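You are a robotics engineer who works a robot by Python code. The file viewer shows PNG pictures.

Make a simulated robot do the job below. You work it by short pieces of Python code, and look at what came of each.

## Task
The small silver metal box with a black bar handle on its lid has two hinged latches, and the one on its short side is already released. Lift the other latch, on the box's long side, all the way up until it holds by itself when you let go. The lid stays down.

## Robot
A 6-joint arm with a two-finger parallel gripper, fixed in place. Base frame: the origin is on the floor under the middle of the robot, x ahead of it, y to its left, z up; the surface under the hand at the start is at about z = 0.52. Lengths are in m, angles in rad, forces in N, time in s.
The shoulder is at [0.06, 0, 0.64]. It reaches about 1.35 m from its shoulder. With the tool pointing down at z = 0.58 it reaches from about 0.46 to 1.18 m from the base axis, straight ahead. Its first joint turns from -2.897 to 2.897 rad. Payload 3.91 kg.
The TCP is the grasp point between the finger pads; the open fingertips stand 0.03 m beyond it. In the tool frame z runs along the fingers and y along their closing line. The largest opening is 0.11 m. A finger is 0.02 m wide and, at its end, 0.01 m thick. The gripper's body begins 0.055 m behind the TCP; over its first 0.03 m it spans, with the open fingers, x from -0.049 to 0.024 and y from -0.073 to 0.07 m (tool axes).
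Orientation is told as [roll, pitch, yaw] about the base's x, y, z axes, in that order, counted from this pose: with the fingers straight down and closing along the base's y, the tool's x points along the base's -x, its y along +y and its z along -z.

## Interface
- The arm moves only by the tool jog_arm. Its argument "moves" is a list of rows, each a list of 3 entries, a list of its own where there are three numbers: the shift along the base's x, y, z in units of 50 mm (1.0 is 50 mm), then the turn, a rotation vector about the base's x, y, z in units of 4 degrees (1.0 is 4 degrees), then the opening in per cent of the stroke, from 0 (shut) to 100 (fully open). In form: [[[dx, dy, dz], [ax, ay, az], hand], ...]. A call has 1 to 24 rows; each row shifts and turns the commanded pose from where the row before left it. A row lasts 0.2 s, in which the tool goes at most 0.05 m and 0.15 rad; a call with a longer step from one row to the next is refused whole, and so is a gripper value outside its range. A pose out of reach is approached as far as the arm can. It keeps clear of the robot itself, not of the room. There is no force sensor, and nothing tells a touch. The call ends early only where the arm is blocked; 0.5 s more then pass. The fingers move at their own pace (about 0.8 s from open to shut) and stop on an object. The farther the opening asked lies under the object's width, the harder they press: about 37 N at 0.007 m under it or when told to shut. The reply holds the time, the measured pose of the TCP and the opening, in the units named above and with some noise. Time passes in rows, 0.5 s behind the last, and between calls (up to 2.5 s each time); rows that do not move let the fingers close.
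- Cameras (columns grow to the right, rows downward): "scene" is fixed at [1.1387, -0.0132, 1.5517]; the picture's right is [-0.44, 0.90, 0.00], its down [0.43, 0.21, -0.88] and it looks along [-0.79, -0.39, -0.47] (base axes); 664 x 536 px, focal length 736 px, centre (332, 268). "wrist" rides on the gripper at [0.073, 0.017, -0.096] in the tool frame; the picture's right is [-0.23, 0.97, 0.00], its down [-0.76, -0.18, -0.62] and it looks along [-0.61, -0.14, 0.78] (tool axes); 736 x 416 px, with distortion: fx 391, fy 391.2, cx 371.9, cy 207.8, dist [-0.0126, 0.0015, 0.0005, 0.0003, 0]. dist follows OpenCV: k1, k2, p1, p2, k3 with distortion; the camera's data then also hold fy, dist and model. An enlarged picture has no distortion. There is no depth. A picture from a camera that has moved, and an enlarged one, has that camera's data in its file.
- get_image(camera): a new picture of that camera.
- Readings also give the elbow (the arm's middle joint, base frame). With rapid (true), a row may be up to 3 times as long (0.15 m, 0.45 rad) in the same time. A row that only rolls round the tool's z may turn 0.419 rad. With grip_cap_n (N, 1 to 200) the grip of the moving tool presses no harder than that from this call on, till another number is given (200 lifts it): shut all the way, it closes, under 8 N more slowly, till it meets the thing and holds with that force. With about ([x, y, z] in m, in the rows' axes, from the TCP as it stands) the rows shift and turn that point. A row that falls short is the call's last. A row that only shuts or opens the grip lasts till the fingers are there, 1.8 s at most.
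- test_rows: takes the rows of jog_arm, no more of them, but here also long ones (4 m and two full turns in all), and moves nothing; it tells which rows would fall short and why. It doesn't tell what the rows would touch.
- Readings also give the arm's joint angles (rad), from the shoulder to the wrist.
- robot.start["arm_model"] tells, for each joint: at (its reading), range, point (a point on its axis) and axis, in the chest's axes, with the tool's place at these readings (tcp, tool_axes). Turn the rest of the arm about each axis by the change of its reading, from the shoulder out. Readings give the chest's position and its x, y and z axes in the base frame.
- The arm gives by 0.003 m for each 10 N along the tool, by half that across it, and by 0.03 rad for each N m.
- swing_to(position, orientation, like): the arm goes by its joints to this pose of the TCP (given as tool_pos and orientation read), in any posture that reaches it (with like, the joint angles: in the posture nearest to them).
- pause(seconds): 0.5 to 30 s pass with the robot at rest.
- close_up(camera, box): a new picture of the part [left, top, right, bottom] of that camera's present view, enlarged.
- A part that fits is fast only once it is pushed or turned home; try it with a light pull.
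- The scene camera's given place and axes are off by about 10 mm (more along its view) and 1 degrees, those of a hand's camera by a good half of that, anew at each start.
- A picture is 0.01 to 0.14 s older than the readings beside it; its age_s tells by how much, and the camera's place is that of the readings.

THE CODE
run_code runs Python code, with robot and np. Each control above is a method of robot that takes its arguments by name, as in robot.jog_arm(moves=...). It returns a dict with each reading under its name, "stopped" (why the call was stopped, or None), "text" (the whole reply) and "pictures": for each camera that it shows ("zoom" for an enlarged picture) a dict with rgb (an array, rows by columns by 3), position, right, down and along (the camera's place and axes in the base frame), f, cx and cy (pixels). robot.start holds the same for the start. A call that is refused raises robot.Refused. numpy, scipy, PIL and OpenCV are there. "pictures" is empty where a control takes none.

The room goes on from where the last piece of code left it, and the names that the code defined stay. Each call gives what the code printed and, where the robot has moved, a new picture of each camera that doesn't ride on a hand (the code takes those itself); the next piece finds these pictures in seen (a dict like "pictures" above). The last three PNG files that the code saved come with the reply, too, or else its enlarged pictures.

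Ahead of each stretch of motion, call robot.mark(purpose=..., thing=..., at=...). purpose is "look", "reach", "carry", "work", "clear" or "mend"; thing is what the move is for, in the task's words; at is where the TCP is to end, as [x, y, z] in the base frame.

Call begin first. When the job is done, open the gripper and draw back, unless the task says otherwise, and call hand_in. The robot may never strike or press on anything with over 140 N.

Request:
begin()

```text
The code runs in /workdir/runs/start0.
time_s: 0.0
tool_pos: [0.5392, -0.0714, 1.2773]
orientation: [0.0, 0.002, 0.0]
opening: 0.11
joint angles: [0.148, -0.093, 0.0, 1.274, 0.0, 1.958, -0.148]
elbow: [0.0496, 0.0017, 1.2333]
chest position: [0.0613, 0.0006, 0.6402]
chest axes: [[1.0, -0.0002, -0.0024], [0.0002, 1.0, 0.0002], [0.0024, -0.0002, 1.0]]
at 0 s; pictures: scene
```

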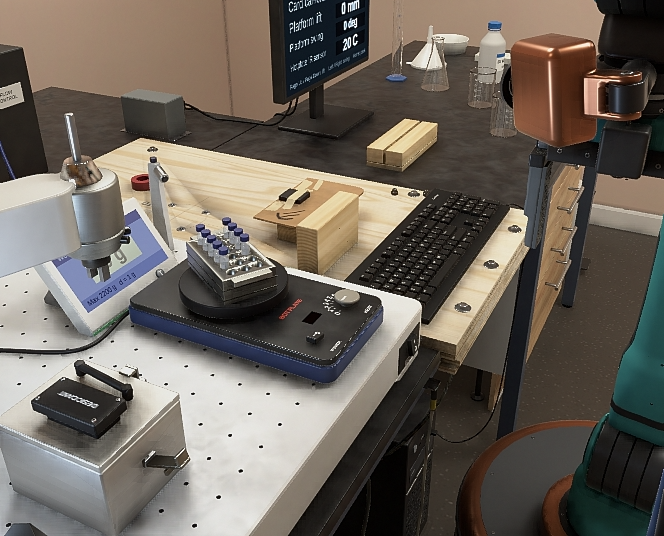

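```python
print(robot.start.keys())
for k,v in robot.start.items():
    if k!='pictures': print(k, v)
from PIL import Image
r=robot.close_up(camera='scene', box=[0,330,220,536])
z=r['pictures']['zoom']; print({k:v for k,v in z.items() if k!='rgb'}, z['rgb'].shape)
Image.fromarray(z['rgb']).save('z1.png')
r=robot.get_image(camera='wrist')
w=r['pictures']['wrist']; print({k:v for k,v in w.items() if k!='rgb'})
Image.fromarray(w['rgb']).save('w0.png')
print({k:v for k,v in robot.start['pictures']['scene'].items() if k!='rgb'})
```

```text
dict_keys(['stopped', 'text', 'time_s', 'tool_pos', 'orientation', 'opening', 'joint angles', 'elbow', 'chest position', 'chest axes', 'pictures', 'arm_model'])
stopped None
text time_s: 0.0
tool_pos: [0.5392, -0.0714, 1.2773]
orientation: [0.0, 0.002, 0.0]
opening: 0.11
joint angles: [0.148, -0.093, 0.0, 1.274, 0.0, 1.958, -0.148]
elbow: [0.0496, 0.0017, 1.2333]
chest position: [0.0613, 0.0006, 0.6402]
chest axes: [[1.0, -0.0002, -0.0024], [0.0002, 1.0, 0.0002], [0.0024, -0.0002, 1.0]]
time_s 0.0
tool_pos [0.5392, -0.0714, 1.2773]
orientation [0.0, 0.002, 0.0]
opening 0.11
joint angles [0.148, -0.093, 0.0, 1.274, 0.0, 1.958, -0.148]
elbow [0.0496, 0.0017, 1.2333]
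chest position [0.0613, 0.0006, 0.6402]
chest axes [[1.0, -0.0002, -0.0024], [0.0002, 1.0, 0.0002], [0.0024, -0.0002, 1.0]]
arm_model {'at': [0.14905, -0.09233, 0.0, 1.27461, 0.00017, 1.95808, -0.1487], 'range': [[-2.86234, 2.86234], [-1.46608, 2.05949], [0.0, 0.0], [0.03491, 2.56563], [-2.86234, 2.86234], [-2.00713, 2.00713], [-3.00197, 3.00197]], 'point': [[-0.0012, 0.0001, -0.1493], [-0.0015, 0.0001, 0.0007], [-0.0181, 0.0026, 0.1777], [-0.0115, 0.0015, 0.5952], [0.1312, -0.0199, 0.7046], [0.4715, -0.071, 0.8464], [0.4717, -0.071, 0.7764]], 'axis': [[0.0024, -0.0002, -1.0], [0.1484, 0.9889, 0.0001], [0.0, 0.0, 0.0], [0.1484, 0.9889, 0.0001], [0.9143, -0.1373, 0.381], [0.1483, 0.9889, 0.0003], [0.0036, -0.0002, -1.0]], 'slides': [False, False, False, False, False, False, False], 'tcp': [0.4722, -0.071, 0.6414], 'tool_axes': [[-1.0, 0.0002, -0.0036], [0.0002, 1.0, -0.0002], [0.0036, -0.0002, -1.0]]}
{'position': array([ 1.1387, -0.0132,  1.5517]), 'right': array([-0.4408,  0.8976,  0.    ]), 'down': array([ 0.4258,  0.2091, -0.8803]), 'along': array([-0.7901, -0.3881, -0.4744]), 'f': 1915.9, 'cx': 863.8, 'cy': -161.3, 'age_s': 0.04} (536, 664, 3)
{'position': array([ 0.4655, -0.0542,  1.3729]), 'right': array([ 2.268e-01,  9.739e-01, -8.000e-04]), 'down': array([ 0.7629, -0.1773,  0.6217]), 'along': array([ 0.6054, -0.1416, -0.7833]), 'f': 391.0, 'cx': 371.9, 'cy': 207.8, 'fy': 391.2, 'dist': array([-0.0126,  0.0015,  0.0005,  0.0003,  0.    ]), 'model': 'radial', 'age_s': 0.025}
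{'position': array([ 1.1387, -0.0132,  1.5517]), 'right': array([-0.4408,  0.8976,  0.    ]), 'down': array([ 0.4258,  0.2091, -0.8803]), 'along': array([-0.7901, -0.3881, -0.4744]), 'f': 736.3, 'cx': 332.0, 'cy': 268.0, 'age_s': 0.04}
at 0 s; pictures: z1.png, w0.png
```

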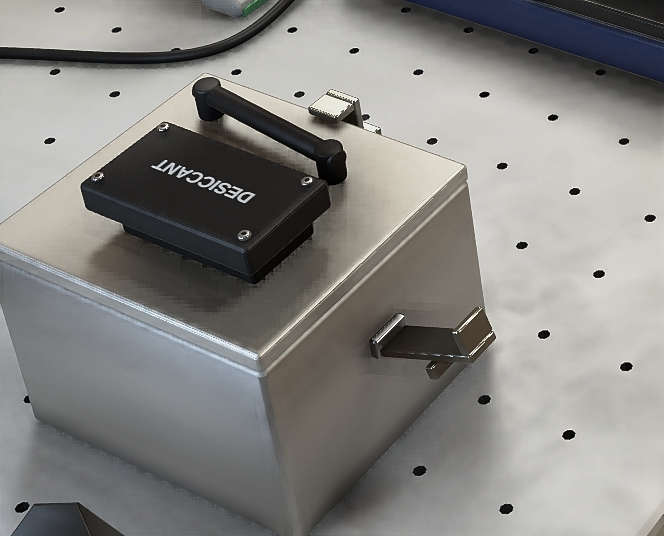

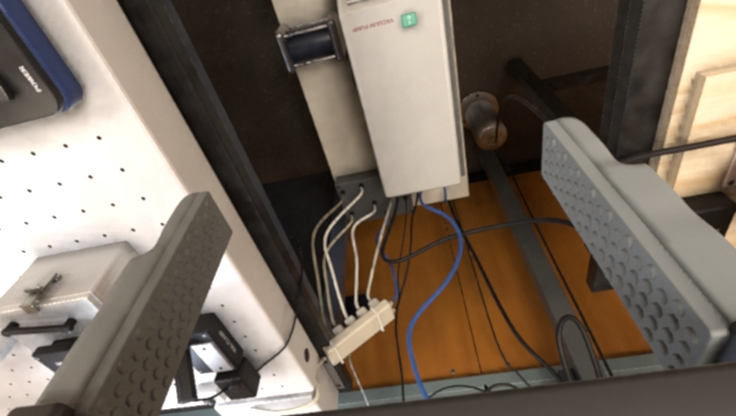

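```python
def zoom(cam, box, name):
    r=robot.close_up(camera=cam, box=box)
    z=r['pictures']['zoom']; Image.fromarray(z['rgb']).save(name)
    print(name,{k:v for k,v in z.items() if k!='rgb'}, z['rgb'].shape)
    return z
S0=robot.start['pictures']['scene']; W0=w
zA=zoom('scene',[95,350,160,402],'zA.png')
zB=zoom('scene',[130,430,200,486],'zB.png')
zC=zoom('wrist',[0,230,170,380],'zC.png')
```

```text
zA.png {'position': array([ 1.1387, -0.0132,  1.5517]), 'right': array([-0.4408,  0.8976,  0.    ]), 'down': array([ 0.4258,  0.2091, -0.8803]), 'along': array([-0.7901, -0.3881, -0.4744]), 'f': 7521.8, 'cx': 2421.0, 'cy': -835.3, 'age_s': 0.04} (536, 664, 3)
zB.png {'position': array([ 1.1387, -0.0132,  1.5517]), 'right': array([-0.4408,  0.8976,  0.    ]), 'down': array([ 0.4258,  0.2091, -0.8803]), 'along': array([-0.7901, -0.3881, -0.4744]), 'f': 6984.6, 'cx': 1916.1, 'cy': -1534.3, 'age_s': 0.04} (536, 664, 3)
zC.png {'position': array([ 0.4655, -0.0542,  1.3729]), 'right': array([ 2.268e-01,  9.739e-01, -8.000e-04]), 'down': array([ 0.7629, -0.1773,  0.6217]), 'along': array([ 0.6054, -0.1416, -0.7833]), 'f': 1071.0, 'cx': 1039.9, 'cy': -60.9, 'age_s': 0.025} (416, 736, 3)
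at 0 s; pictures: zA.png, zB.png, zC.png
```

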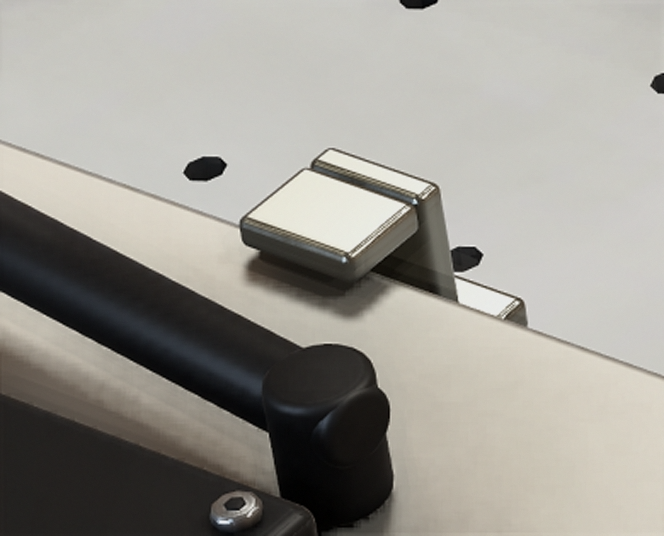

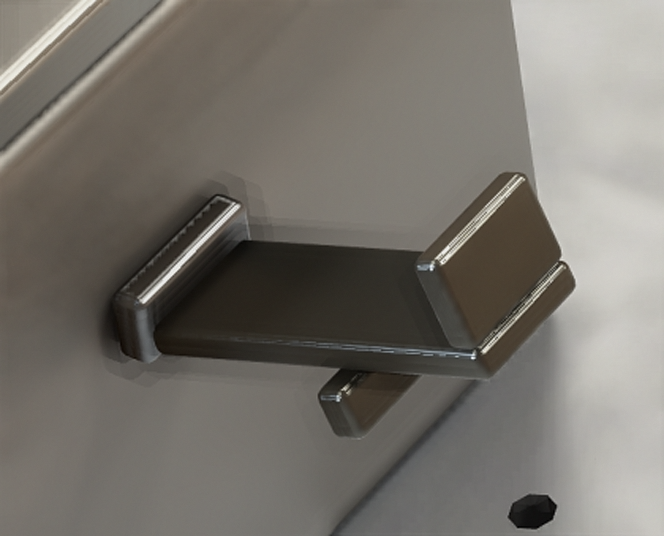

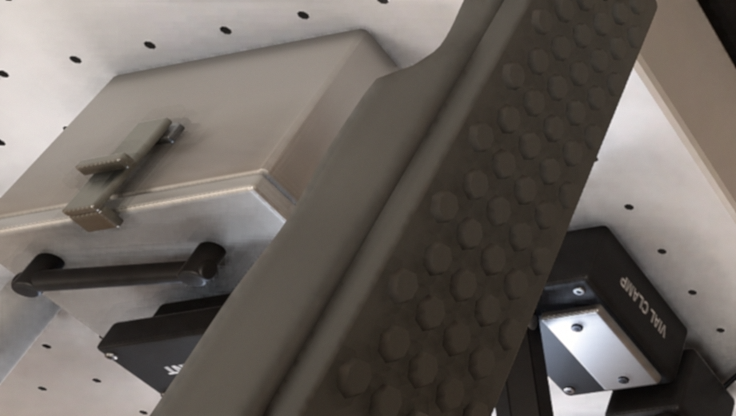

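```python
import cv2
Z1=z
def ray(c,u,v):
    if 'dist' in c and c.get('dist') is not None:
        K=np.array([[c['f'],0,c['cx']],[0,c.get('fy',c['f']),c['cy']],[0,0,1]])
        p=cv2.undistortPoints(np.array([[[u,v]]],float),K,np.array(c['dist']))[0,0]
        x,y=p
    else:
        x=(u-c['cx'])/c['f']; y=(v-c['cy'])/c['f']
    d=np.array(c['along'])+x*np.array(c['right'])+y*np.array(c['down'])
    return np.array(c['position'],float), d/np.linalg.norm(d)
def tri(*obs):
    A=np.zeros((3,3));b=np.zeros(3);R=[]
    for c,u,v in obs:
        o,d=ray(c,u,v);M=np.eye(3)-np.outer(d,d);A+=M;b+=M@o;R.append((o,M))
    p=np.linalg.solve(A,b)
    return p,[round(float(np.linalg.norm(M@(p-o))),4) for o,M in R]
def onz(c,u,v,zz):
    o,d=ray(c,u,v);return o+d*(zz-o[2])/d[2]
def proj(c,p):
    q=np.array(p)-c['position'];x=q@c['right']/(q@c['along']);y=q@c['down']/(q@c['along'])
    if 'dist' in c and c.get('dist') is not None:
        k1,k2,p1,p2,k3=c['dist'];r2=x*x+y*y;s=1+k1*r2+k2*r2*r2
        x,y=x*s+2*p1*x*y+p2*(r2+2*x*x),y*s+p1*(r2+2*y*y)+2*p2*x*y
    return np.array([c['f']*x+c['cx'],c.get('fy',c['f'])*y+c['cy']])
np.set_printoptions(precision=4,suppress=True)
print('cornerB',tri((Z1,467,167),(zC,263,175)))
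print('handle R',tri((Z1,329,150),(zC,203,266)))
print('handle L',tri((Z1,206,87),(zC,27,286)))
print('hook',tri((zA,330,212),(zC,95,218)))
B=tri((Z1,467,167),(zC,263,175))[0]
for n,(u,v) in dict(A=(205,73),B=(467,167),C=(262,358),D=(-8,246)).items():
    print(n,onz(Z1,u,v,B[2]))
```

```text
cornerB (array([ 0.7012, -0.3923,  1.1198]), [0.0057, 0.0057])
handle R (array([ 0.7286, -0.4302,  1.1335]), [0.0055, 0.0055])
handle L (array([ 0.7202, -0.4952,  1.1366]), [0.0068, 0.0068])
hook (array([ 0.7001, -0.4546,  1.1279]), [0.0068, 0.0068])
A [ 0.7035 -0.5112  1.1198]
B [ 0.7064 -0.385   1.1198]
C [ 0.8139 -0.3848  1.1198]
D [ 0.8129 -0.5042  1.1198]
at 0 s; pictures: none, as the robot has not moved
```

```python
def onp(c,u,v,ax,val):
    o,d=ray(c,u,v);return o+d*(val-o[ax])/d[ax]
# released latch
for n,(u,v) in dict(blk_top_near=(118,298),blk_top_far=(218,196),blk_bot_near=(125,352)).items():
    print(n,onp(zB,u,v,1,-0.385))
xn=onp(zB,118,298,1,-0.385)[0]-0.001
for n,(u,v) in dict(arm_root_top=(158,332),arm_root_bot=(162,354),arm_end_top=(478,352),arm_end_bot=(488,378),hook_top_in=(418,262),hook_top_out=(438,266),hook_base_in=(447,340),tab_tip_in=(333,432),tab_tip_out=(358,436),tab_a=(320,395)).items():
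    print(n,onp(zB,u,v,0,xn))
print('closed latch')
for n,(u,v) in dict(hook_in_R=(350,255),hook_in_L=(243,220),hook_out_R=(415,203),hook_out_L=(305,168),arm_out_R=(438,186),arm_out_L=(328,149)).items():
    print(n,onz(zA,u,v,1.1275))
print('wrist')
for n,(u,v) in dict(cornerB=(263,175),cornerBbot=(365,30),Abot=(117,75),blk=(178,130),armbot=(168,120),armbotL=(140,124)).items():
    print(n,onp(zC,u,v,0,0.7012))
zD=zoom('scene',[0,90,330,400],'zD.png')
zE=zoom('wrist',[10,260,80,320],'zE.png')
```

```text
blk_top_near [ 0.7665 -0.385   1.087 ]
blk_top_far [ 0.7515 -0.385   1.0874]
blk_bot_near [ 0.7667 -0.385   1.0804]
arm_root_top [ 0.7655 -0.3816  1.0833]
arm_root_bot [ 0.7655 -0.3816  1.0806]
arm_end_top [ 0.7655 -0.343   1.0969]
arm_end_bot [ 0.7655 -0.3422  1.0941]
hook_top_in [ 0.7655 -0.3487  1.1054]
hook_top_out [ 0.7655 -0.3464  1.1059]
hook_base_in [ 0.7655 -0.3465  1.0969]
tab_tip_in [ 0.7655 -0.3618  1.0791]
tab_tip_out [ 0.7655 -0.3588  1.0799]
tab_a [ 0.7655 -0.3627  1.0833]
closed latch
hook_in_R [ 0.711  -0.4395  1.1275]
hook_in_L [ 0.7111 -0.4521  1.1275]
hook_out_R [ 0.7018 -0.4393  1.1275]
hook_out_L [ 0.702  -0.4524  1.1275]
arm_out_R [ 0.6987 -0.4391  1.1275]
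arm_out_L [ 0.6986 -0.4524  1.1275]
wrist
cornerB [ 0.7012 -0.3976  1.1229]
cornerBbot [ 0.7012 -0.3986  1.0465]
Abot [ 0.7012 -0.5209  1.0456]
blk [ 0.7012 -0.4578  1.0896]
armbot [ 0.7012 -0.4678  1.0823]
armbotL [ 0.7012 -0.4814  1.0817]
zD.png {'position': array([ 1.1387, -0.0132,  1.5517]), 'right': array([-0.4408,  0.8976,  0.    ]), 'down': array([ 0.4258,  0.2091, -0.8803]), 'along': array([-0.7901, -0.3881, -0.4744]), 'f': 1273.1, 'cx': 574.0, 'cy': 307.8, 'age_s': 0.04} (536, 664, 3)
zE.png {'position': array([ 0.4655, -0.0542,  1.3729]), 'right': array([ 0.2268,  0.9739, -0.0008]), 'down': array([ 0.7629, -0.1773,  0.6217]), 'along': array([ 0.6054, -0.1416, -0.7833]), 'f': 2677.4, 'cx': 2599.9, 'cy': -359.0, 'age_s': 0.025} (416, 736, 3)
at 0 s; pictures: zD.png, zE.png
```

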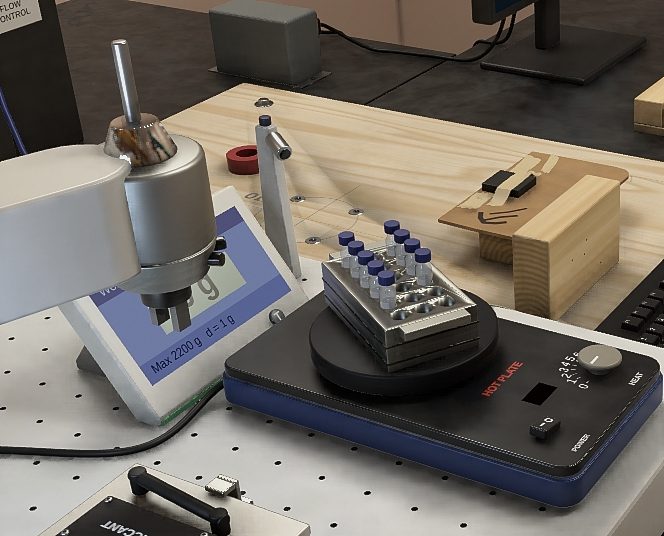

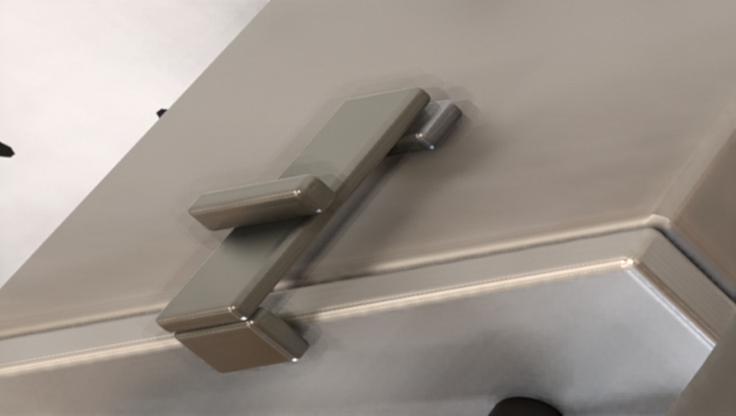

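```python
o,d=ray(S0,97,275)
for t in np.arange(0.6,1.15,0.05):
    p=o+d*t; print(round(t,2),p,proj(W0,p))
for n,(u,v) in dict(hp_left=(131,326),hp_near=(325,385),hp_right=(383,330),disp_near=(90,338),disp_r=(175,268),table_corner=(420,302),edge=(250,536)).items():
    print(n,onz(S0,u,v,1.045))
big=cv2.resize(W0['rgb'],None,fx=2,fy=2,interpolation=cv2.INTER_CUBIC); Image.fromarray(big).save('w0big.png')
zF=zoom('scene',[0,100,200,300],'zF.png')
```

```text
0.6 [ 0.7698 -0.3976  1.2758] [ 40.7957 498.6408]
0.65 [ 0.7391 -0.4297  1.2528] [ -1.8337 455.3012]
0.7 [ 0.7083 -0.4617  1.2298] [-43.1829 413.0159]
0.75 [ 0.6776 -0.4937  1.2068] [-83.2774 371.8013]
0.8 [ 0.6469 -0.5258  1.1838] [-122.1587  331.6641]
0.85 [ 0.6161 -0.5578  1.1608] [-159.8839  292.5991]
0.9 [ 0.5854 -0.5899  1.1378] [-196.525   254.5894]
0.95 [ 0.5547 -0.6219  1.1148] [-232.1672  217.6057]
1.0 [ 0.5239 -0.6539  1.0918] [-266.9077  181.6066]
1.05 [ 0.4932 -0.686   1.0688] [-300.8541  146.54  ]
1.1 [ 0.4624 -0.718   1.0458] [-334.1225  112.3431]
hp_left [ 0.5458 -0.5879  1.045 ]
hp_near [ 0.5462 -0.313   1.045 ]
hp_right [ 0.4138 -0.298   1.045 ]
disp_near [ 0.5896 -0.6154  1.045 ]
disp_r [ 0.3952 -0.6321  1.045 ]
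table_corner [ 0.3289 -0.28    1.045 ]
edge [ 0.7651 -0.2758  1.045 ]
zF.png {'position': array([ 1.1387, -0.0132,  1.5517]), 'right': array([-0.4408,  0.8976,  0.    ]), 'down': array([ 0.4258,  0.2091, -0.8803]), 'along': array([-0.7901, -0.3881, -0.4744]), 'f': 1973.3, 'cx': 889.8, 'cy': 450.2, 'age_s': 0.04} (536, 664, 3)
at 0 s; pictures: w0big.png, zF.png
```

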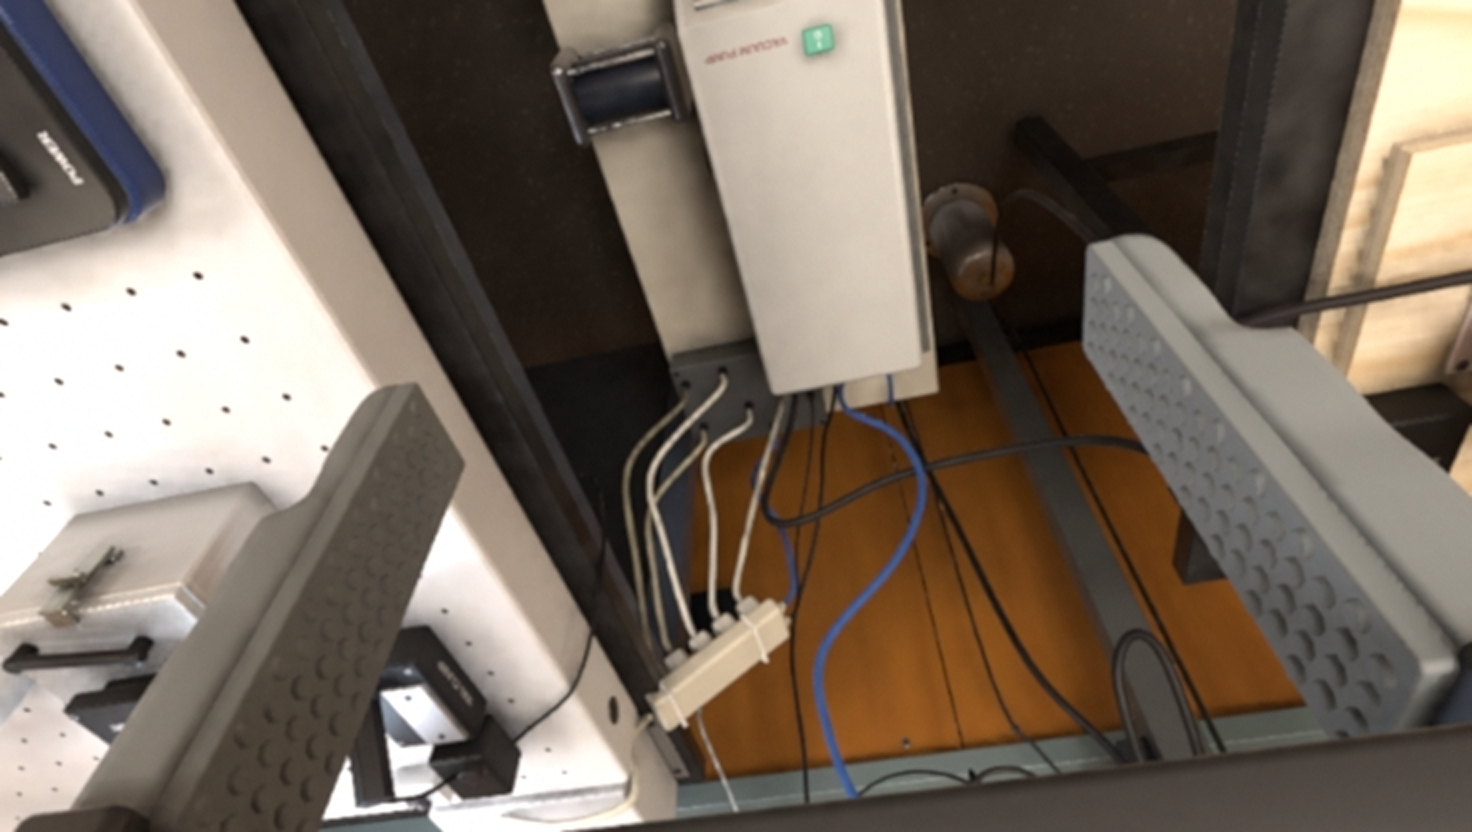

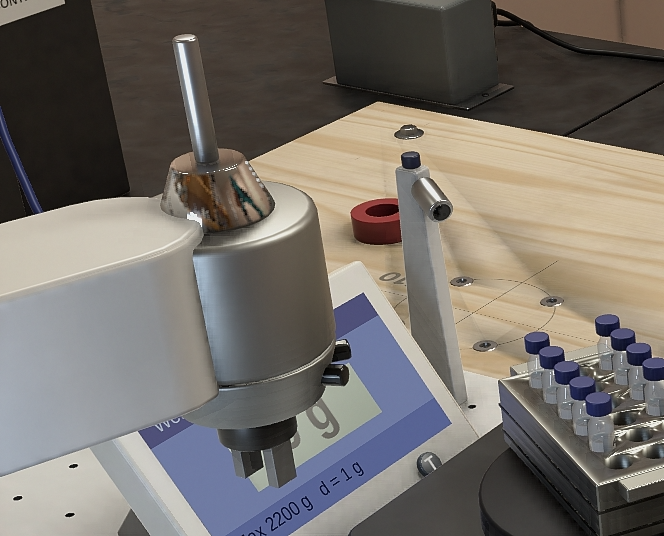

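```python
from scipy.spatial.transform import Rotation as Rot
cmd_p=np.array([0.5392,-0.0714,1.2773]); cmd_R=Rot.identity(); cmd_h=100.
def ease(n):
    s=np.linspace(0,1,n+1); return s*s*(3-2*s)
def rows_to(p,R=None,h=None,n=8):
    R=cmd_R if R is None else R; h=cmd_h if h is None else h
    dp=np.array(p)-cmd_p; rv=(R*cmd_R.inv()).as_rotvec(); s=ease(n); rows=[]
    for i in range(n):
        k=s[i+1]-s[i]
        rows.append([list(map(float,dp*k/0.05)),list(map(float,np.degrees(rv*k)/4)),float(cmd_h+(h-cmd_h)*s[i+1])])
    return rows
def go(p,R=None,h=None,n=8,**kw):
    global cmd_p,cmd_R,cmd_h
    rows=rows_to(p,R,h,n)
    r=robot.jog_arm(moves=rows,**kw)
    cmd_p=np.array(p,float); cmd_R=cmd_R if R is None else R; cmd_h=cmd_h if h is None else h
    print(r['text']); return r
tgt=[0.585,-0.37,1.27]
print(robot.test_rows(moves=rows_to(tgt,n=10))['text'])
robot.mark(purpose='reach',thing="latch on the box's long side",at=tgt)
r=go(tgt,n=10)
r=robot.get_image(camera='wrist'); W1=r['pictures']['wrist']; print(r['text'])
Image.fromarray(cv2.resize(W1['rgb'],None,fx=2,fy=2,interpolation=cv2.INTER_CUBIC)).save('w1.png')
```

```text
every row is in reach
time_s: 3.3
tool_pos: [0.5835, -0.3707, 1.2699]
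orientation: [0.002, 0.002, 0.0]
opening: 0.11
joint angles: [0.618, 0.185, 0.0, 0.969, 0.0, 1.986, -0.616]
elbow: [0.1838, -0.0884, 1.2128]
joints allow a turn about the tool's z of: [2.967, -1.745]
chest position: [0.0609, -0.0009, 0.6398]
chest axes: [[1.0, 0.0, -0.0032], [0.0, 1.0, 0.0016], [0.0032, -0.0016, 1.0]]
taken
at 3 s; pictures: scene, w1.png
```

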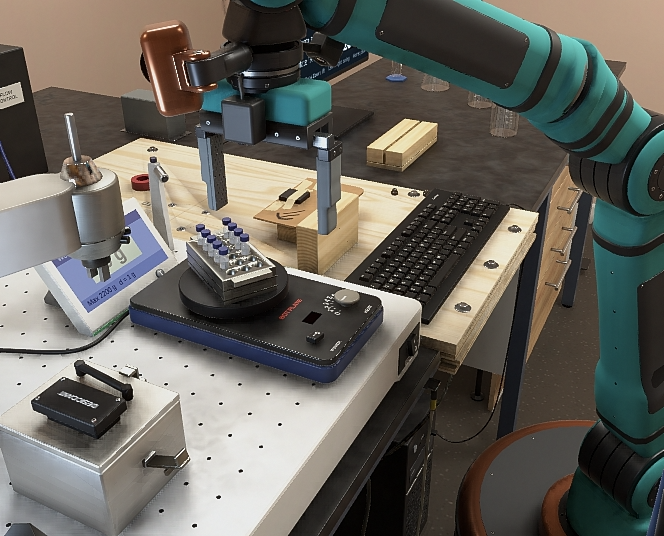

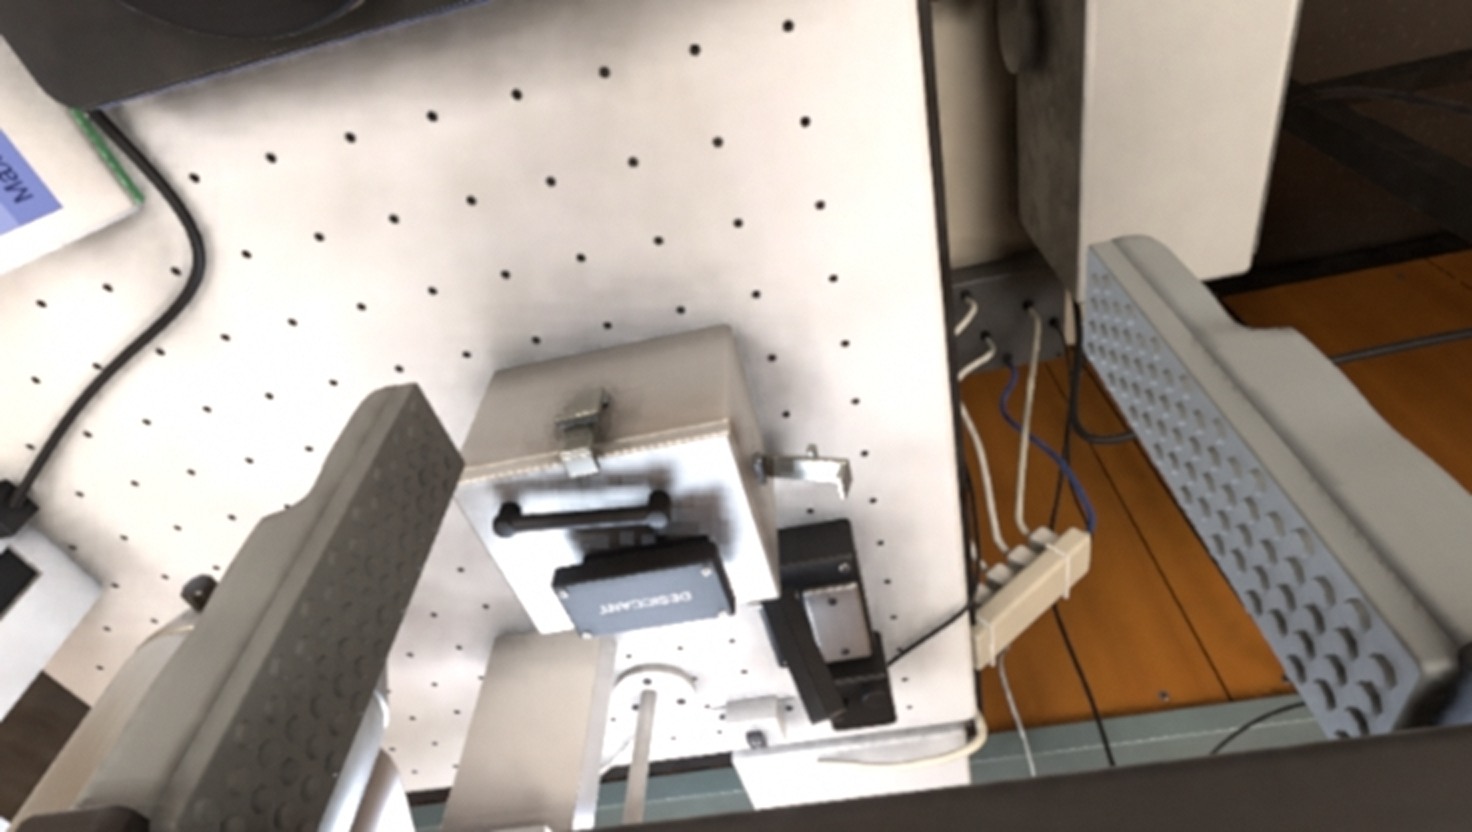

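```python
zG=zoom('wrist',[0,260,240,416],'zG.png')
zH=zoom('wrist',[255,180,335,250],'zH.png')
zI=zoom('wrist',[220,150,440,330],'zI.png')
o,d=ray(zF,338,362)
for t in np.arange(0.6,1.0,0.025):
    p=o+d*t; print(round(t,3),p,proj(zG,p))
```

```text
zG.png {'position': array([ 0.51  , -0.3551,  1.3653]), 'right': array([0.2269, 0.974 , 0.0007]), 'down': array([ 0.7627, -0.1781,  0.6218]), 'along': array([ 0.6058, -0.1406, -0.7832]), 'f': 1026.9, 'cx': 997.1, 'cy': -137.3, 'age_s': 0.038} (416, 736, 3)
zH.png {'position': array([ 0.51  , -0.3551,  1.3653]), 'right': array([0.2269, 0.974 , 0.0007]), 'down': array([ 0.7627, -0.1781,  0.6218]), 'along': array([ 0.6058, -0.1406, -0.7832]), 'f': 2323.8, 'cx': 825.3, 'cy': 165.3, 'age_s': 0.038} (416, 736, 3)
zI.png {'position': array([ 0.51  , -0.3551,  1.3653]), 'right': array([0.2269, 0.974 , 0.0007]), 'down': array([ 0.7627, -0.1781,  0.6218]), 'along': array([ 0.6058, -0.1406, -0.7832]), 'f': 901.4, 'cx': 464.9, 'cy': 133.5, 'age_s': 0.038} (416, 736, 3)
0.6 [ 0.7427 -0.3876  1.3005] [1107.7937  610.9957]
0.625 [ 0.7262 -0.4031  1.2901] [1008.6624  524.3219]
0.65 [ 0.7097 -0.4187  1.2796] [909.928  437.9952]
0.675 [ 0.6932 -0.4343  1.2691] [811.5883 352.0135]
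0.7 [ 0.6768 -0.4499  1.2587] [713.6409 266.3748]
0.725 [ 0.6603 -0.4655  1.2482] [616.0834 181.077 ]
0.75 [ 0.6438 -0.4811  1.2378] [518.9136  96.1182]
0.775 [ 0.6273 -0.4967  1.2273] [422.129   11.4962]
0.8 [ 0.6108 -0.5123  1.2168] [325.7274 -72.7909]
0.825 [ 0.5943 -0.5279  1.2064] [ 229.7066 -156.7451]
0.85 [ 0.5778 -0.5435  1.1959] [ 134.0643 -240.3684]
0.875 [ 0.5613 -0.5591  1.1854] [  38.7982 -323.6627]
0.9 [ 0.5448 -0.5747  1.175 ] [ -56.0938 -406.6299]
0.925 [ 0.5283 -0.5903  1.1645] [-150.6139 -489.272 ]
0.95 [ 0.5118 -0.6059  1.154 ] [-244.7644 -571.5909]
0.975 [ 0.4953 -0.6215  1.1436] [-338.5474 -653.5885]
at 3 s; pictures: zG.png, zH.png, zI.png
```

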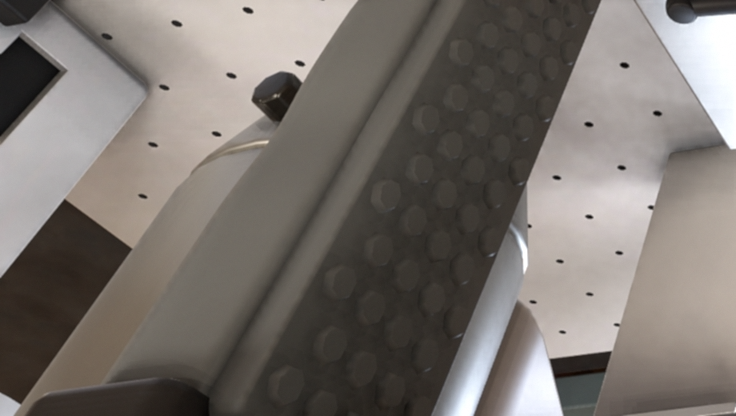

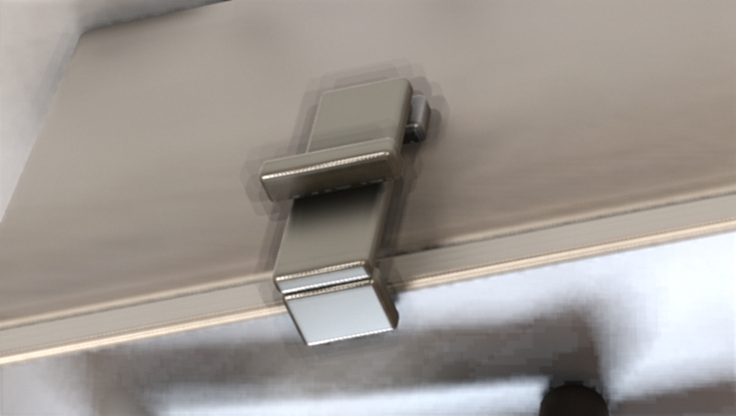

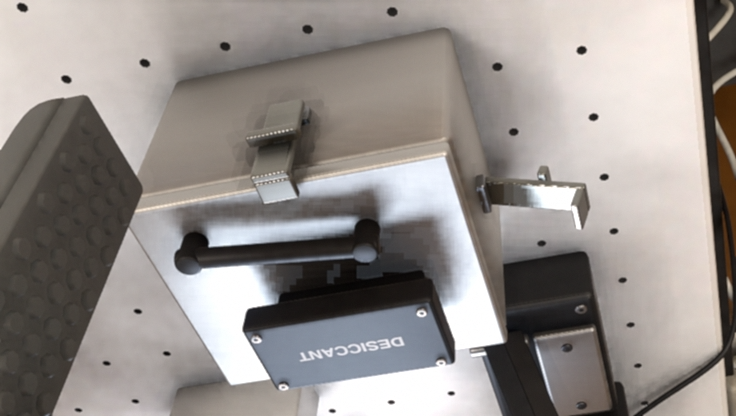

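```python
from scipy.optimize import least_squares
# vertical cylinder: silhouette rays are tangent in plan view
sil=[(zF,318,210),(zF,335,330),(zG,190,178),(zG,100,295),(zG,527,262),(zG,470,385)]
def res(q):
    out=[]
    for c,u,v in sil:
        o,d=ray(c,u,v); n=np.array([-d[1],d[0]])/np.hypot(d[0],d[1])
        out.append(abs(n@(q[:2]-o[:2]))-q[2])
    return out
s=least_squares(res,[0.66,-0.51,0.03]); print(s.x,s.fun)
hx,hy,hr=s.x
for n,(u,v) in dict(pin_top=(185,38),cone_top=(207,160),rim=(255,350),tip=(270,480)).items():
    o,d=ray(zF,u,v); t=((hx-o[0])*d[0]+(hy-o[1])*d[1])/(d[0]**2+d[1]**2); print(n,o+d*t)
print('hook in R',tri((zA,350,255),(zH,393,326)))
print('hook in L',tri((zA,243,220),(zH,308,343)))
print('arm out R',tri((zA,438,186),(zH,368,264)),tri((zE,243,318),(zH,368,264)))
print('arm out L',tri((zA,328,149),(zH,276,281)),tri((zE,162,324),(zH,276,281)))
print('B',tri((Z1,467,167),(zI,446,152)),tri((zC,263,176),(zI,446,152)))
print('Bbot',tri((zC,365,30),(zI,448,29)))
print('Abot',tri((zC,117,75),(zI,178,82)))
print('tab R',tri((zE,322,194),(zH,394,155)))
print('tab L',tri((zE,190,210),(zH,262,178)))
print('arm bot R',tri((zE,425,90),(zH,408,80)))
print('hook in R w',tri((zE,296,358),(zH,393,326)))
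print('handleR',tri((Z1,329,150),(zI,365,252)))
print('handleL',tri((Z1,206,87),(zI,187,261)))
```

```text
[ 0.6532 -0.5118  0.0294] [ 0.0001 -0.0001 -0.0004  0.0004  0.0008 -0.0008]
pin_top [ 0.657  -0.5154  1.3578]
cone_top [ 0.6568 -0.5152  1.3143]
rim [ 0.653  -0.5116  1.2402]
tip [ 0.6548 -0.5133  1.1859]
hook in R (array([ 0.7047, -0.4548,  1.1241]), [0.0088, 0.0088])
hook in L (array([ 0.7048, -0.4673,  1.1244]), [0.0086, 0.0086])
arm out R (array([ 0.6928, -0.4539,  1.1246]), [0.0088, 0.0088]) (array([ 0.6981, -0.4619,  1.1278]), [0.0015, 0.0015])
arm out L (array([ 0.6927, -0.4671,  1.1249]), [0.0087, 0.0087]) (array([ 0.6974, -0.4751,  1.1278]), [0.0009, 0.0009])
B (array([ 0.7025, -0.3991,  1.1171]), [0.0096, 0.0096]) (array([ 0.7093, -0.4085,  1.1155]), [0.0005, 0.0005])
Bbot (array([ 0.7073, -0.4081,  1.0374]), [0.0005, 0.0005])
Abot (array([ 0.706 , -0.531 ,  1.0384]), [0.0003, 0.0003])
tab R (array([ 0.6942, -0.4598,  1.1088]), [0.0011, 0.0011])
tab L (array([ 0.6912, -0.478 ,  1.1115]), [0.0005, 0.0005])
arm bot R (array([ 0.6979, -0.4627,  1.0846]), [0.0008, 0.0008])
hook in R w (array([ 0.7091, -0.4626,  1.1275]), [0.0009, 0.0009])
handleR (array([ 0.7296, -0.4364,  1.1319]), [0.009, 0.009])
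handleL (array([ 0.7192, -0.5017,  1.1325]), [0.008, 0.008])
at 3 s; pictures: none, as the robot has not moved
```

```python
S1=seen['scene']
def holes(c,mask_poly,thr=0.55,k=15,amin=3,amax=90):
    g=cv2.cvtColor(c['rgb'],cv2.COLOR_RGB2GRAY).astype(float)
    bg=cv2.medianBlur(g.astype(np.uint8),k).astype(float)
    m=np.zeros(g.shape,np.uint8); cv2.fillPoly(m,[np.array(mask_poly,np.int32)],1)
    b=((g<thr*bg)&(bg>130)&(m>0)).astype(np.uint8)
    n,lab,st,cen=cv2.connectedComponentsWithStats(b)
    out=[]
    for i in range(1,n):
        if amin<=st[i,4]<=amax and st[i,2]<11 and st[i,3]<9:
            x,y,w_,h_=st[i,:4]; sl=(slice(max(y-1,0),y+h_+1),slice(max(x-1,0),x+w_+1))
            wgt=np.clip(bg[sl]*0.9-g[sl],0,None); yy,xx=np.mgrid[sl]
            if wgt.shape==xx.shape: out.append(((wgt*xx).sum()/wgt.sum()+0.5,(wgt*yy).sum()/wgt.sum()+0.5))
    return np.array(out)
hW1=holes(W1,[(0,140),(80,60),(250,5),(455,0),(475,255),(395,255),(365,155),(240,180),(190,185),(120,255),(0,235)],thr=0.7,amin=2)
hW0=holes(W0,[(0,135),(85,120),(180,200),(160,245),(120,238),(0,285)],thr=0.75,amin=2)
hS=holes(S0,[(0,270),(30,270),(85,345),(130,335),(320,392),(340,400),(245,535),(130,535),(195,460),(185,390),(75,355),(0,415)],thr=0.6,amin=3)
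for n,c,h in (('W1',W1,hW1),('W0',W0,hW0),('S',S0,hS)):
    P=np.array([onz(c,u,v,1.038)[:2] for u,v in h]); P=P[np.lexsort((P[:,1],np.round(P[:,0]/0.0125)))]
    print(n,len(h)); print(np.round(P*1000).astype(int).tolist())
R0=np.diag([-1,1,-1.])
for sx in (-1,1):
  for sy in (-1,1):
    p=np.array([0.5835,-0.3707,1.2699])+R0@np.array([sx*0.01,sy*0.055,0.03]); print(sx,sy,proj(W1,p)*2,proj(S1,p))
print('cam in scene',proj(S1,W1['position']))
zJ=zoom('scene',[120,0,400,250],'zJ.png')
zK=zoom('scene',[185,165,355,245],'zK.png')
```

```text
W1 57
[[581, -616], [581, -578], [581, -540], [581, -503], [581, -466], [581, -428], [581, -391], [581, -354], [582, -629], [618, -729], [618, -691], [618, -654], [618, -616], [618, -578], [618, -541], [618, -503], [618, -466], [618, -428], [618, -391], [618, -354], [656, -692], [656, -654], [656, -616], [656, -578], [656, -541], [656, -503], [656, -466], [656, -429], [656, -391], [656, -354], [656, -767], [694, -692], [694, -654], [694, -616], [693, -579], [693, -541], [693, -504], [693, -466], [693, -429], [693, -391], [693, -354], [694, -806], [694, -768], [694, -730], [730, -392], [730, -354], [732, -768], [732, -730], [731, -692], [767, -392], [767, -354], [800, -395], [798, -382], [805, -355], [809, -397], [842, -392], [842, -355]]
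W0 20
[[581, -465], [581, -427], [581, -389], [581, -351], [619, -390], [619, -352], [619, -503], [619, -466], [619, -427], [656, -390], [656, -352], [657, -504], [657, -466], [656, -428], [694, -352], [695, -542], [694, -504], [694, -466], [694, -428], [694, -390]]
S 37
[[494, -822], [533, -821], [533, -783], [572, -782], [573, -745], [573, -707], [576, -593], [577, -555], [578, -518], [578, -480], [579, -442], [580, -404], [581, -367], [581, -329], [611, -744], [612, -706], [613, -668], [614, -593], [615, -555], [616, -524], [616, -480], [617, -442], [618, -404], [619, -367], [620, -329], [651, -668], [652, -630], [656, -405], [657, -367], [658, -330], [690, -630], [695, -367], [696, -330], [733, -367], [734, -330], [771, -367], [772, -330]]
-1 -1 [498.2986 407.2   ] [202.4989 224.2246]
-1 1 [1055.5934  299.5622] [298.9974 245.8698]
1 -1 [454.0755 325.3044] [213.8133 216.8315]
1 1 [1057.1506  198.225 ] [308.8484 237.5529]
cam in scene [301.4769  88.3971]
zJ.png {'position': array([ 1.1387, -0.0132,  1.5517]), 'right': array([-0.4408,  0.8976,  0.    ]), 'down': array([ 0.4258,  0.2091, -0.8803]), 'along': array([-0.7901, -0.3881, -0.4744]), 'f': 1578.7, 'cx': 486.4, 'cy': 574.6, 'age_s': 0.02} (536, 664, 3)
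zK.png {'position': array([ 1.1387, -0.0132,  1.5517]), 'right': array([-0.4408,  0.8976,  0.    ]), 'down': array([ 0.4258,  0.2091, -0.8803]), 'along': array([-0.7901, -0.3881, -0.4744]), 'f': 2876.0, 'cx': 574.2, 'cy': 514.1, 'age_s': 0.02} (536, 664, 3)
at 3 s; pictures: zJ.png, zK.png
```

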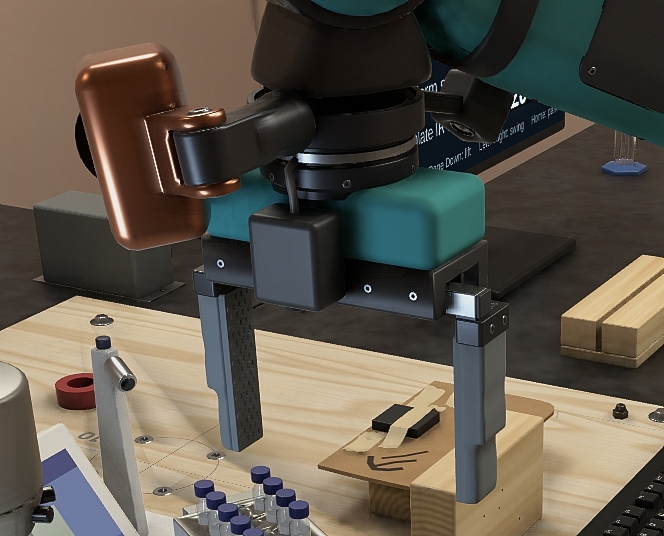

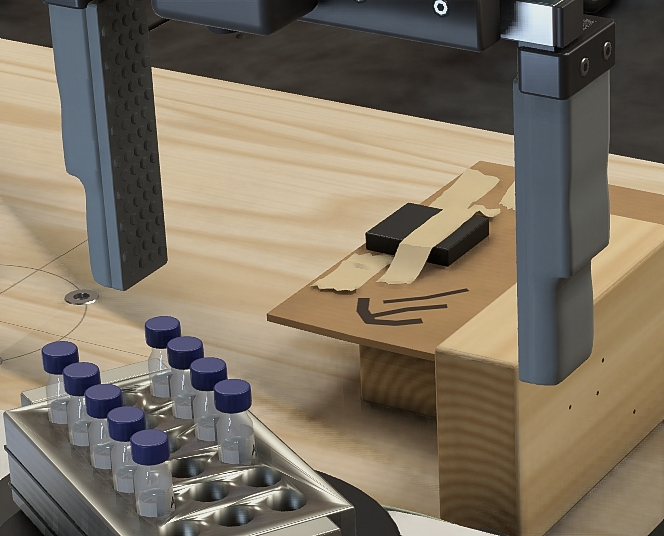

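```python
def lat(c,h,off):
    out=[]
    for u,v in h:
        p=onz(c,u,v,1.038)[:2]+off
        i=(p[0]-0.581)/0.0375; j=(p[1]+0.354)/0.0376
        if abs(i-round(i))<0.25 and abs(j-round(j))<0.12 : out.append((u,v,round(i),round(j)))
    return out
LW1=lat(W1,hW1,np.zeros(2)); LW0=lat(W0,hW0,np.zeros(2)); LS=lat(S0,hS,np.array([0.003,-0.0245]))
print(len(LW1),len(LW0),len(LS))
def adj(c,t,rv):
    c=dict(c); R=Rot.from_rotvec(rv)
    c['position']=np.array(c['position'])+t
    for k in ('right','down','along'): c[k]=R.apply(c[k])
    return c
pts={ # name: [(cam kind, cam, u, v)]
 'B':[('s',Z1,467,167),('w1',zI,446,152),('w0',zC,263,176)],
 'hookR':[('s',zA,350,255),('w1',zH,393,326),('w0',zE,296,358)],
 'hookL':[('s',zA,243,220),('w1',zH,308,343),('w0',zE,220,371)],
 'armR':[('s',zA,438,186),('w1',zH,368,264),('w0',zE,243,318)],
 'armL':[('s',zA,328,149),('w1',zH,276,281),('w0',zE,162,324)],
 'hR':[('s',Z1,329,147),('w1',zI,365,254)],
 'hL':[('s',Z1,206,84),('w1',zI,187,263)],
 'scr1':[('s',Z1,307,180),('w1',zI,421,312)],
 'scr2':[('s',Z1,164,126),('w1',zI,256,339)],
 'scr3':[('s',Z1,99,176),('w1',zI,283,386)],
 'scr4':[('s',Z1,244,234),('w1',zI,441,362)],
 'C':[('s',Z1,262,358),('w1',zI,503,343)],
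 'fL_px':[('s',zK,123,291),('w1',W1,463/2,462/2)],
 'fL_mx':[('s',zK,167,262),('w1',W1,415/2,385/2)],
}
names=list(pts)
def cams(q):
    return {'s':(q[0:3],q[3:6]),'w0':(q[6:9]+q[12:15],q[9:12]+q[15:18]),'w1':(q[6:9]-q[12:15],q[9:12]-q[15:18])}
def resid(q):
    C=cams(q); g=q[18:22]; P=q[22:].reshape(-1,3); out=[]
    ca,sa=np.cos(g[3]),np.sin(g[3])
    for k,c,L in (('s',S0,LS),('w0',W0,LW0),('w1',W1,LW1)):
        cc=adj(c,*C[k])
        for u,v,i,j in L:
            p=np.array([g[0]+0.0375*(i*ca-j*sa),g[1]+0.0375*(i*sa+j*ca),g[2]])
            out+=list((proj(cc,p)-[u,v])/0.4)
    for n,p in zip(names,P):
        for k,c,u,v in pts[n]:
            out+=list((proj(adj(c,*C[k]),p)-[u,v])/c['f']*(736 if k=='s' else 391)/0.7)
    out+=list(q[0:3]/0.012)+list(q[3:6]/0.017)+list(q[6:9]/0.005)+list(q[9:12]/0.009)+list(q[12:15]/0.0007)+list(q[15:18]/0.002)
    return np.array(out)
q0=np.r_[np.zeros(18),0.581,-0.354,1.038,0,np.concatenate([tri(*[o[1:] for o in pts[n]])[0] for n in names])]
sol=least_squares(resid,q0,loss='soft_l1',x_scale=0.001); q=sol.x
print('rms',np.sqrt(np.mean(sol.fun**2))); print('scene',q[:6]);print('wrist',q[6:18]);print('grid',q[18:22])
PP=dict(zip(names,q[22:].reshape(-1,3)))
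for n in names: print(n,PP[n],[np.round(proj(adj(c,*cams(q)[k]),PP[n])-[u,v],1) for k,c,u,v in pts[n]])
```

```text
54 20 36
rms 0.7813966291913809
scene [-0.0151 -0.0135  0.0065  0.0041 -0.0198  0.0147]
wrist [ 0.0017  0.0016 -0.001   0.0098  0.0037  0.0002  0.0001 -0.0009  0.0001
  0.0003 -0.0008 -0.0006]
grid [ 0.582  -0.3482  1.033  -0.0016]
B [ 0.7068 -0.402   1.1164] [array([-0.3,  2.7]), array([ 1.2, -2.3]), array([-7.5,  7.2])]
hookR [ 0.7099 -0.4581  1.123 ] [array([0.9, 1. ]), array([-0.2,  0.5]), array([-0.4, -0.2])]
hookL [ 0.71   -0.4709  1.123 ] [array([ 1.4, -1.2]), array([-1.7,  0.2]), array([2.1, 0.3])]
armR [ 0.6984 -0.4572  1.1235] [array([-0.5,  1.7]), array([2. , 3.1]), array([-3.4, -5.6])]
armL [ 0.6982 -0.4707  1.1232] [array([0.8, 1.7]), array([0.2, 0.8]), array([-1.1, -0.5])]
hR [ 0.7341 -0.4392  1.133 ] [array([-0.4, -0.3]), array([ 0.3, -0.3])]
hL [ 0.7248 -0.5051  1.1318] [array([1. , 0.8]), array([-0.7,  0.7])]
scr1 [ 0.7596 -0.4248  1.1421] [array([0.3, 0.2]), array([-0.2,  0.2])]
scr2 [ 0.7595 -0.4895  1.1423] [array([0.1, 0.1]), array([-0.1,  0.1])]
scr3 [ 0.7894 -0.4896  1.1421] [array([-0.2, -0.2]), array([ 0.2, -0.2])]
scr4 [ 0.7898 -0.4247  1.1421] [array([0.2, 0.2]), array([-0.2,  0.2])]
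C [ 0.8127 -0.4025  1.1181] [array([-2.7, -1. ]), array([ 2.4, -1.9])]
fL_px [ 0.5941 -0.4245  1.2544] [array([0.4, 0.3]), array([-0.,  0.])]
fL_mx [ 0.5754 -0.4243  1.2551] [array([-0.9, -0.7]), array([ 0.1, -0.1])]
at 3 s; pictures: none, as the robot has not moved
```

```python
C=cams(q)
sc=lambda c: adj(c,*C['s']); w1=lambda c: adj(c,*C['w1'])
T0=np.array([0.5392,-0.0714,1.2773]); T1=np.array([0.5835,-0.3707,1.2699])
def rel(c,T):
    c=sc(c); c['position']=c['position']-T; return c
Image.fromarray(cv2.resize(S0['rgb'][0:268,464:664],None,fx=4,fy=4,interpolation=cv2.INTER_CUBIC)).save('s0crop.png')
zL=zoom('scene',[130,0,290,160],'zL.png')
sil=[(sc(zF),318,210),(sc(zF),335,330),(w1(zG),190,178),(w1(zG),100,295),(w1(zG),527,262),(w1(zG),470,385)]
s=least_squares(res,[0.66,-0.51,0.03]); print('head',s.x,s.fun); hx,hy,hr=s.x
for n,(u,v) in dict(pin_top=(185,38),cone_top=(207,160),bodytop=(240,215),rim=(255,350),tip=(270,480)).items():
    o,d=ray(sc(zF),u,v); t=((hx-o[0])*d[0]+(hy-o[1])*d[1])/(d[0]**2+d[1]**2); print(n,o+d*t)
for n,(u,v) in dict(tip=(237,450),step=(208,385),ftop=(214,297),blocktop=(212,281)).items():
    print(n,onp(rel(zJ,T1),u,v,0,0.011))
for n,(u,v) in dict(tipR_in=(457,500),tipR_out=(478,503),stepR=(478,445),ftopR=(485,345),blocktopR=(487,322)).items():
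    print(n,onp(rel(zJ,T1),u,v,0,0.011))
```

```text
zL.png {'position': array([ 1.1387, -0.0132,  1.5517]), 'right': array([-0.4408,  0.8976,  0.    ]), 'down': array([ 0.4258,  0.2091, -0.8803]), 'along': array([-0.7901, -0.3881, -0.4744]), 'f': 2466.7, 'cx': 740.7, 'cy': 897.8, 'age_s': 0.02} (536, 664, 3)
head [ 0.6656 -0.5203  0.0317] [ 0.0003 -0.0004 -0.0004  0.0004  0.0009 -0.0009]
pin_top [ 0.6664 -0.521   1.3585]
cone_top [ 0.6665 -0.5212  1.316 ]
bodytop [ 0.6612 -0.5161  1.2948]
rim [ 0.6634 -0.5183  1.2432]
tip [ 0.6656 -0.5203  1.1899]
tip [ 0.011  -0.0546 -0.0143]
step [ 0.011  -0.0673  0.0151]
ftop [ 0.011  -0.0594  0.0575]
blocktop [ 0.011  -0.0597  0.0647]
tipR_in [ 0.011   0.0585 -0.0144]
tipR_out [ 0.011   0.0686 -0.0136]
stepR [0.011  0.0689 0.0134]
ftopR [0.011  0.0724 0.058 ]
blocktopR [0.011  0.0734 0.0678]
at 3 s; pictures: s0crop.png, zL.png
```

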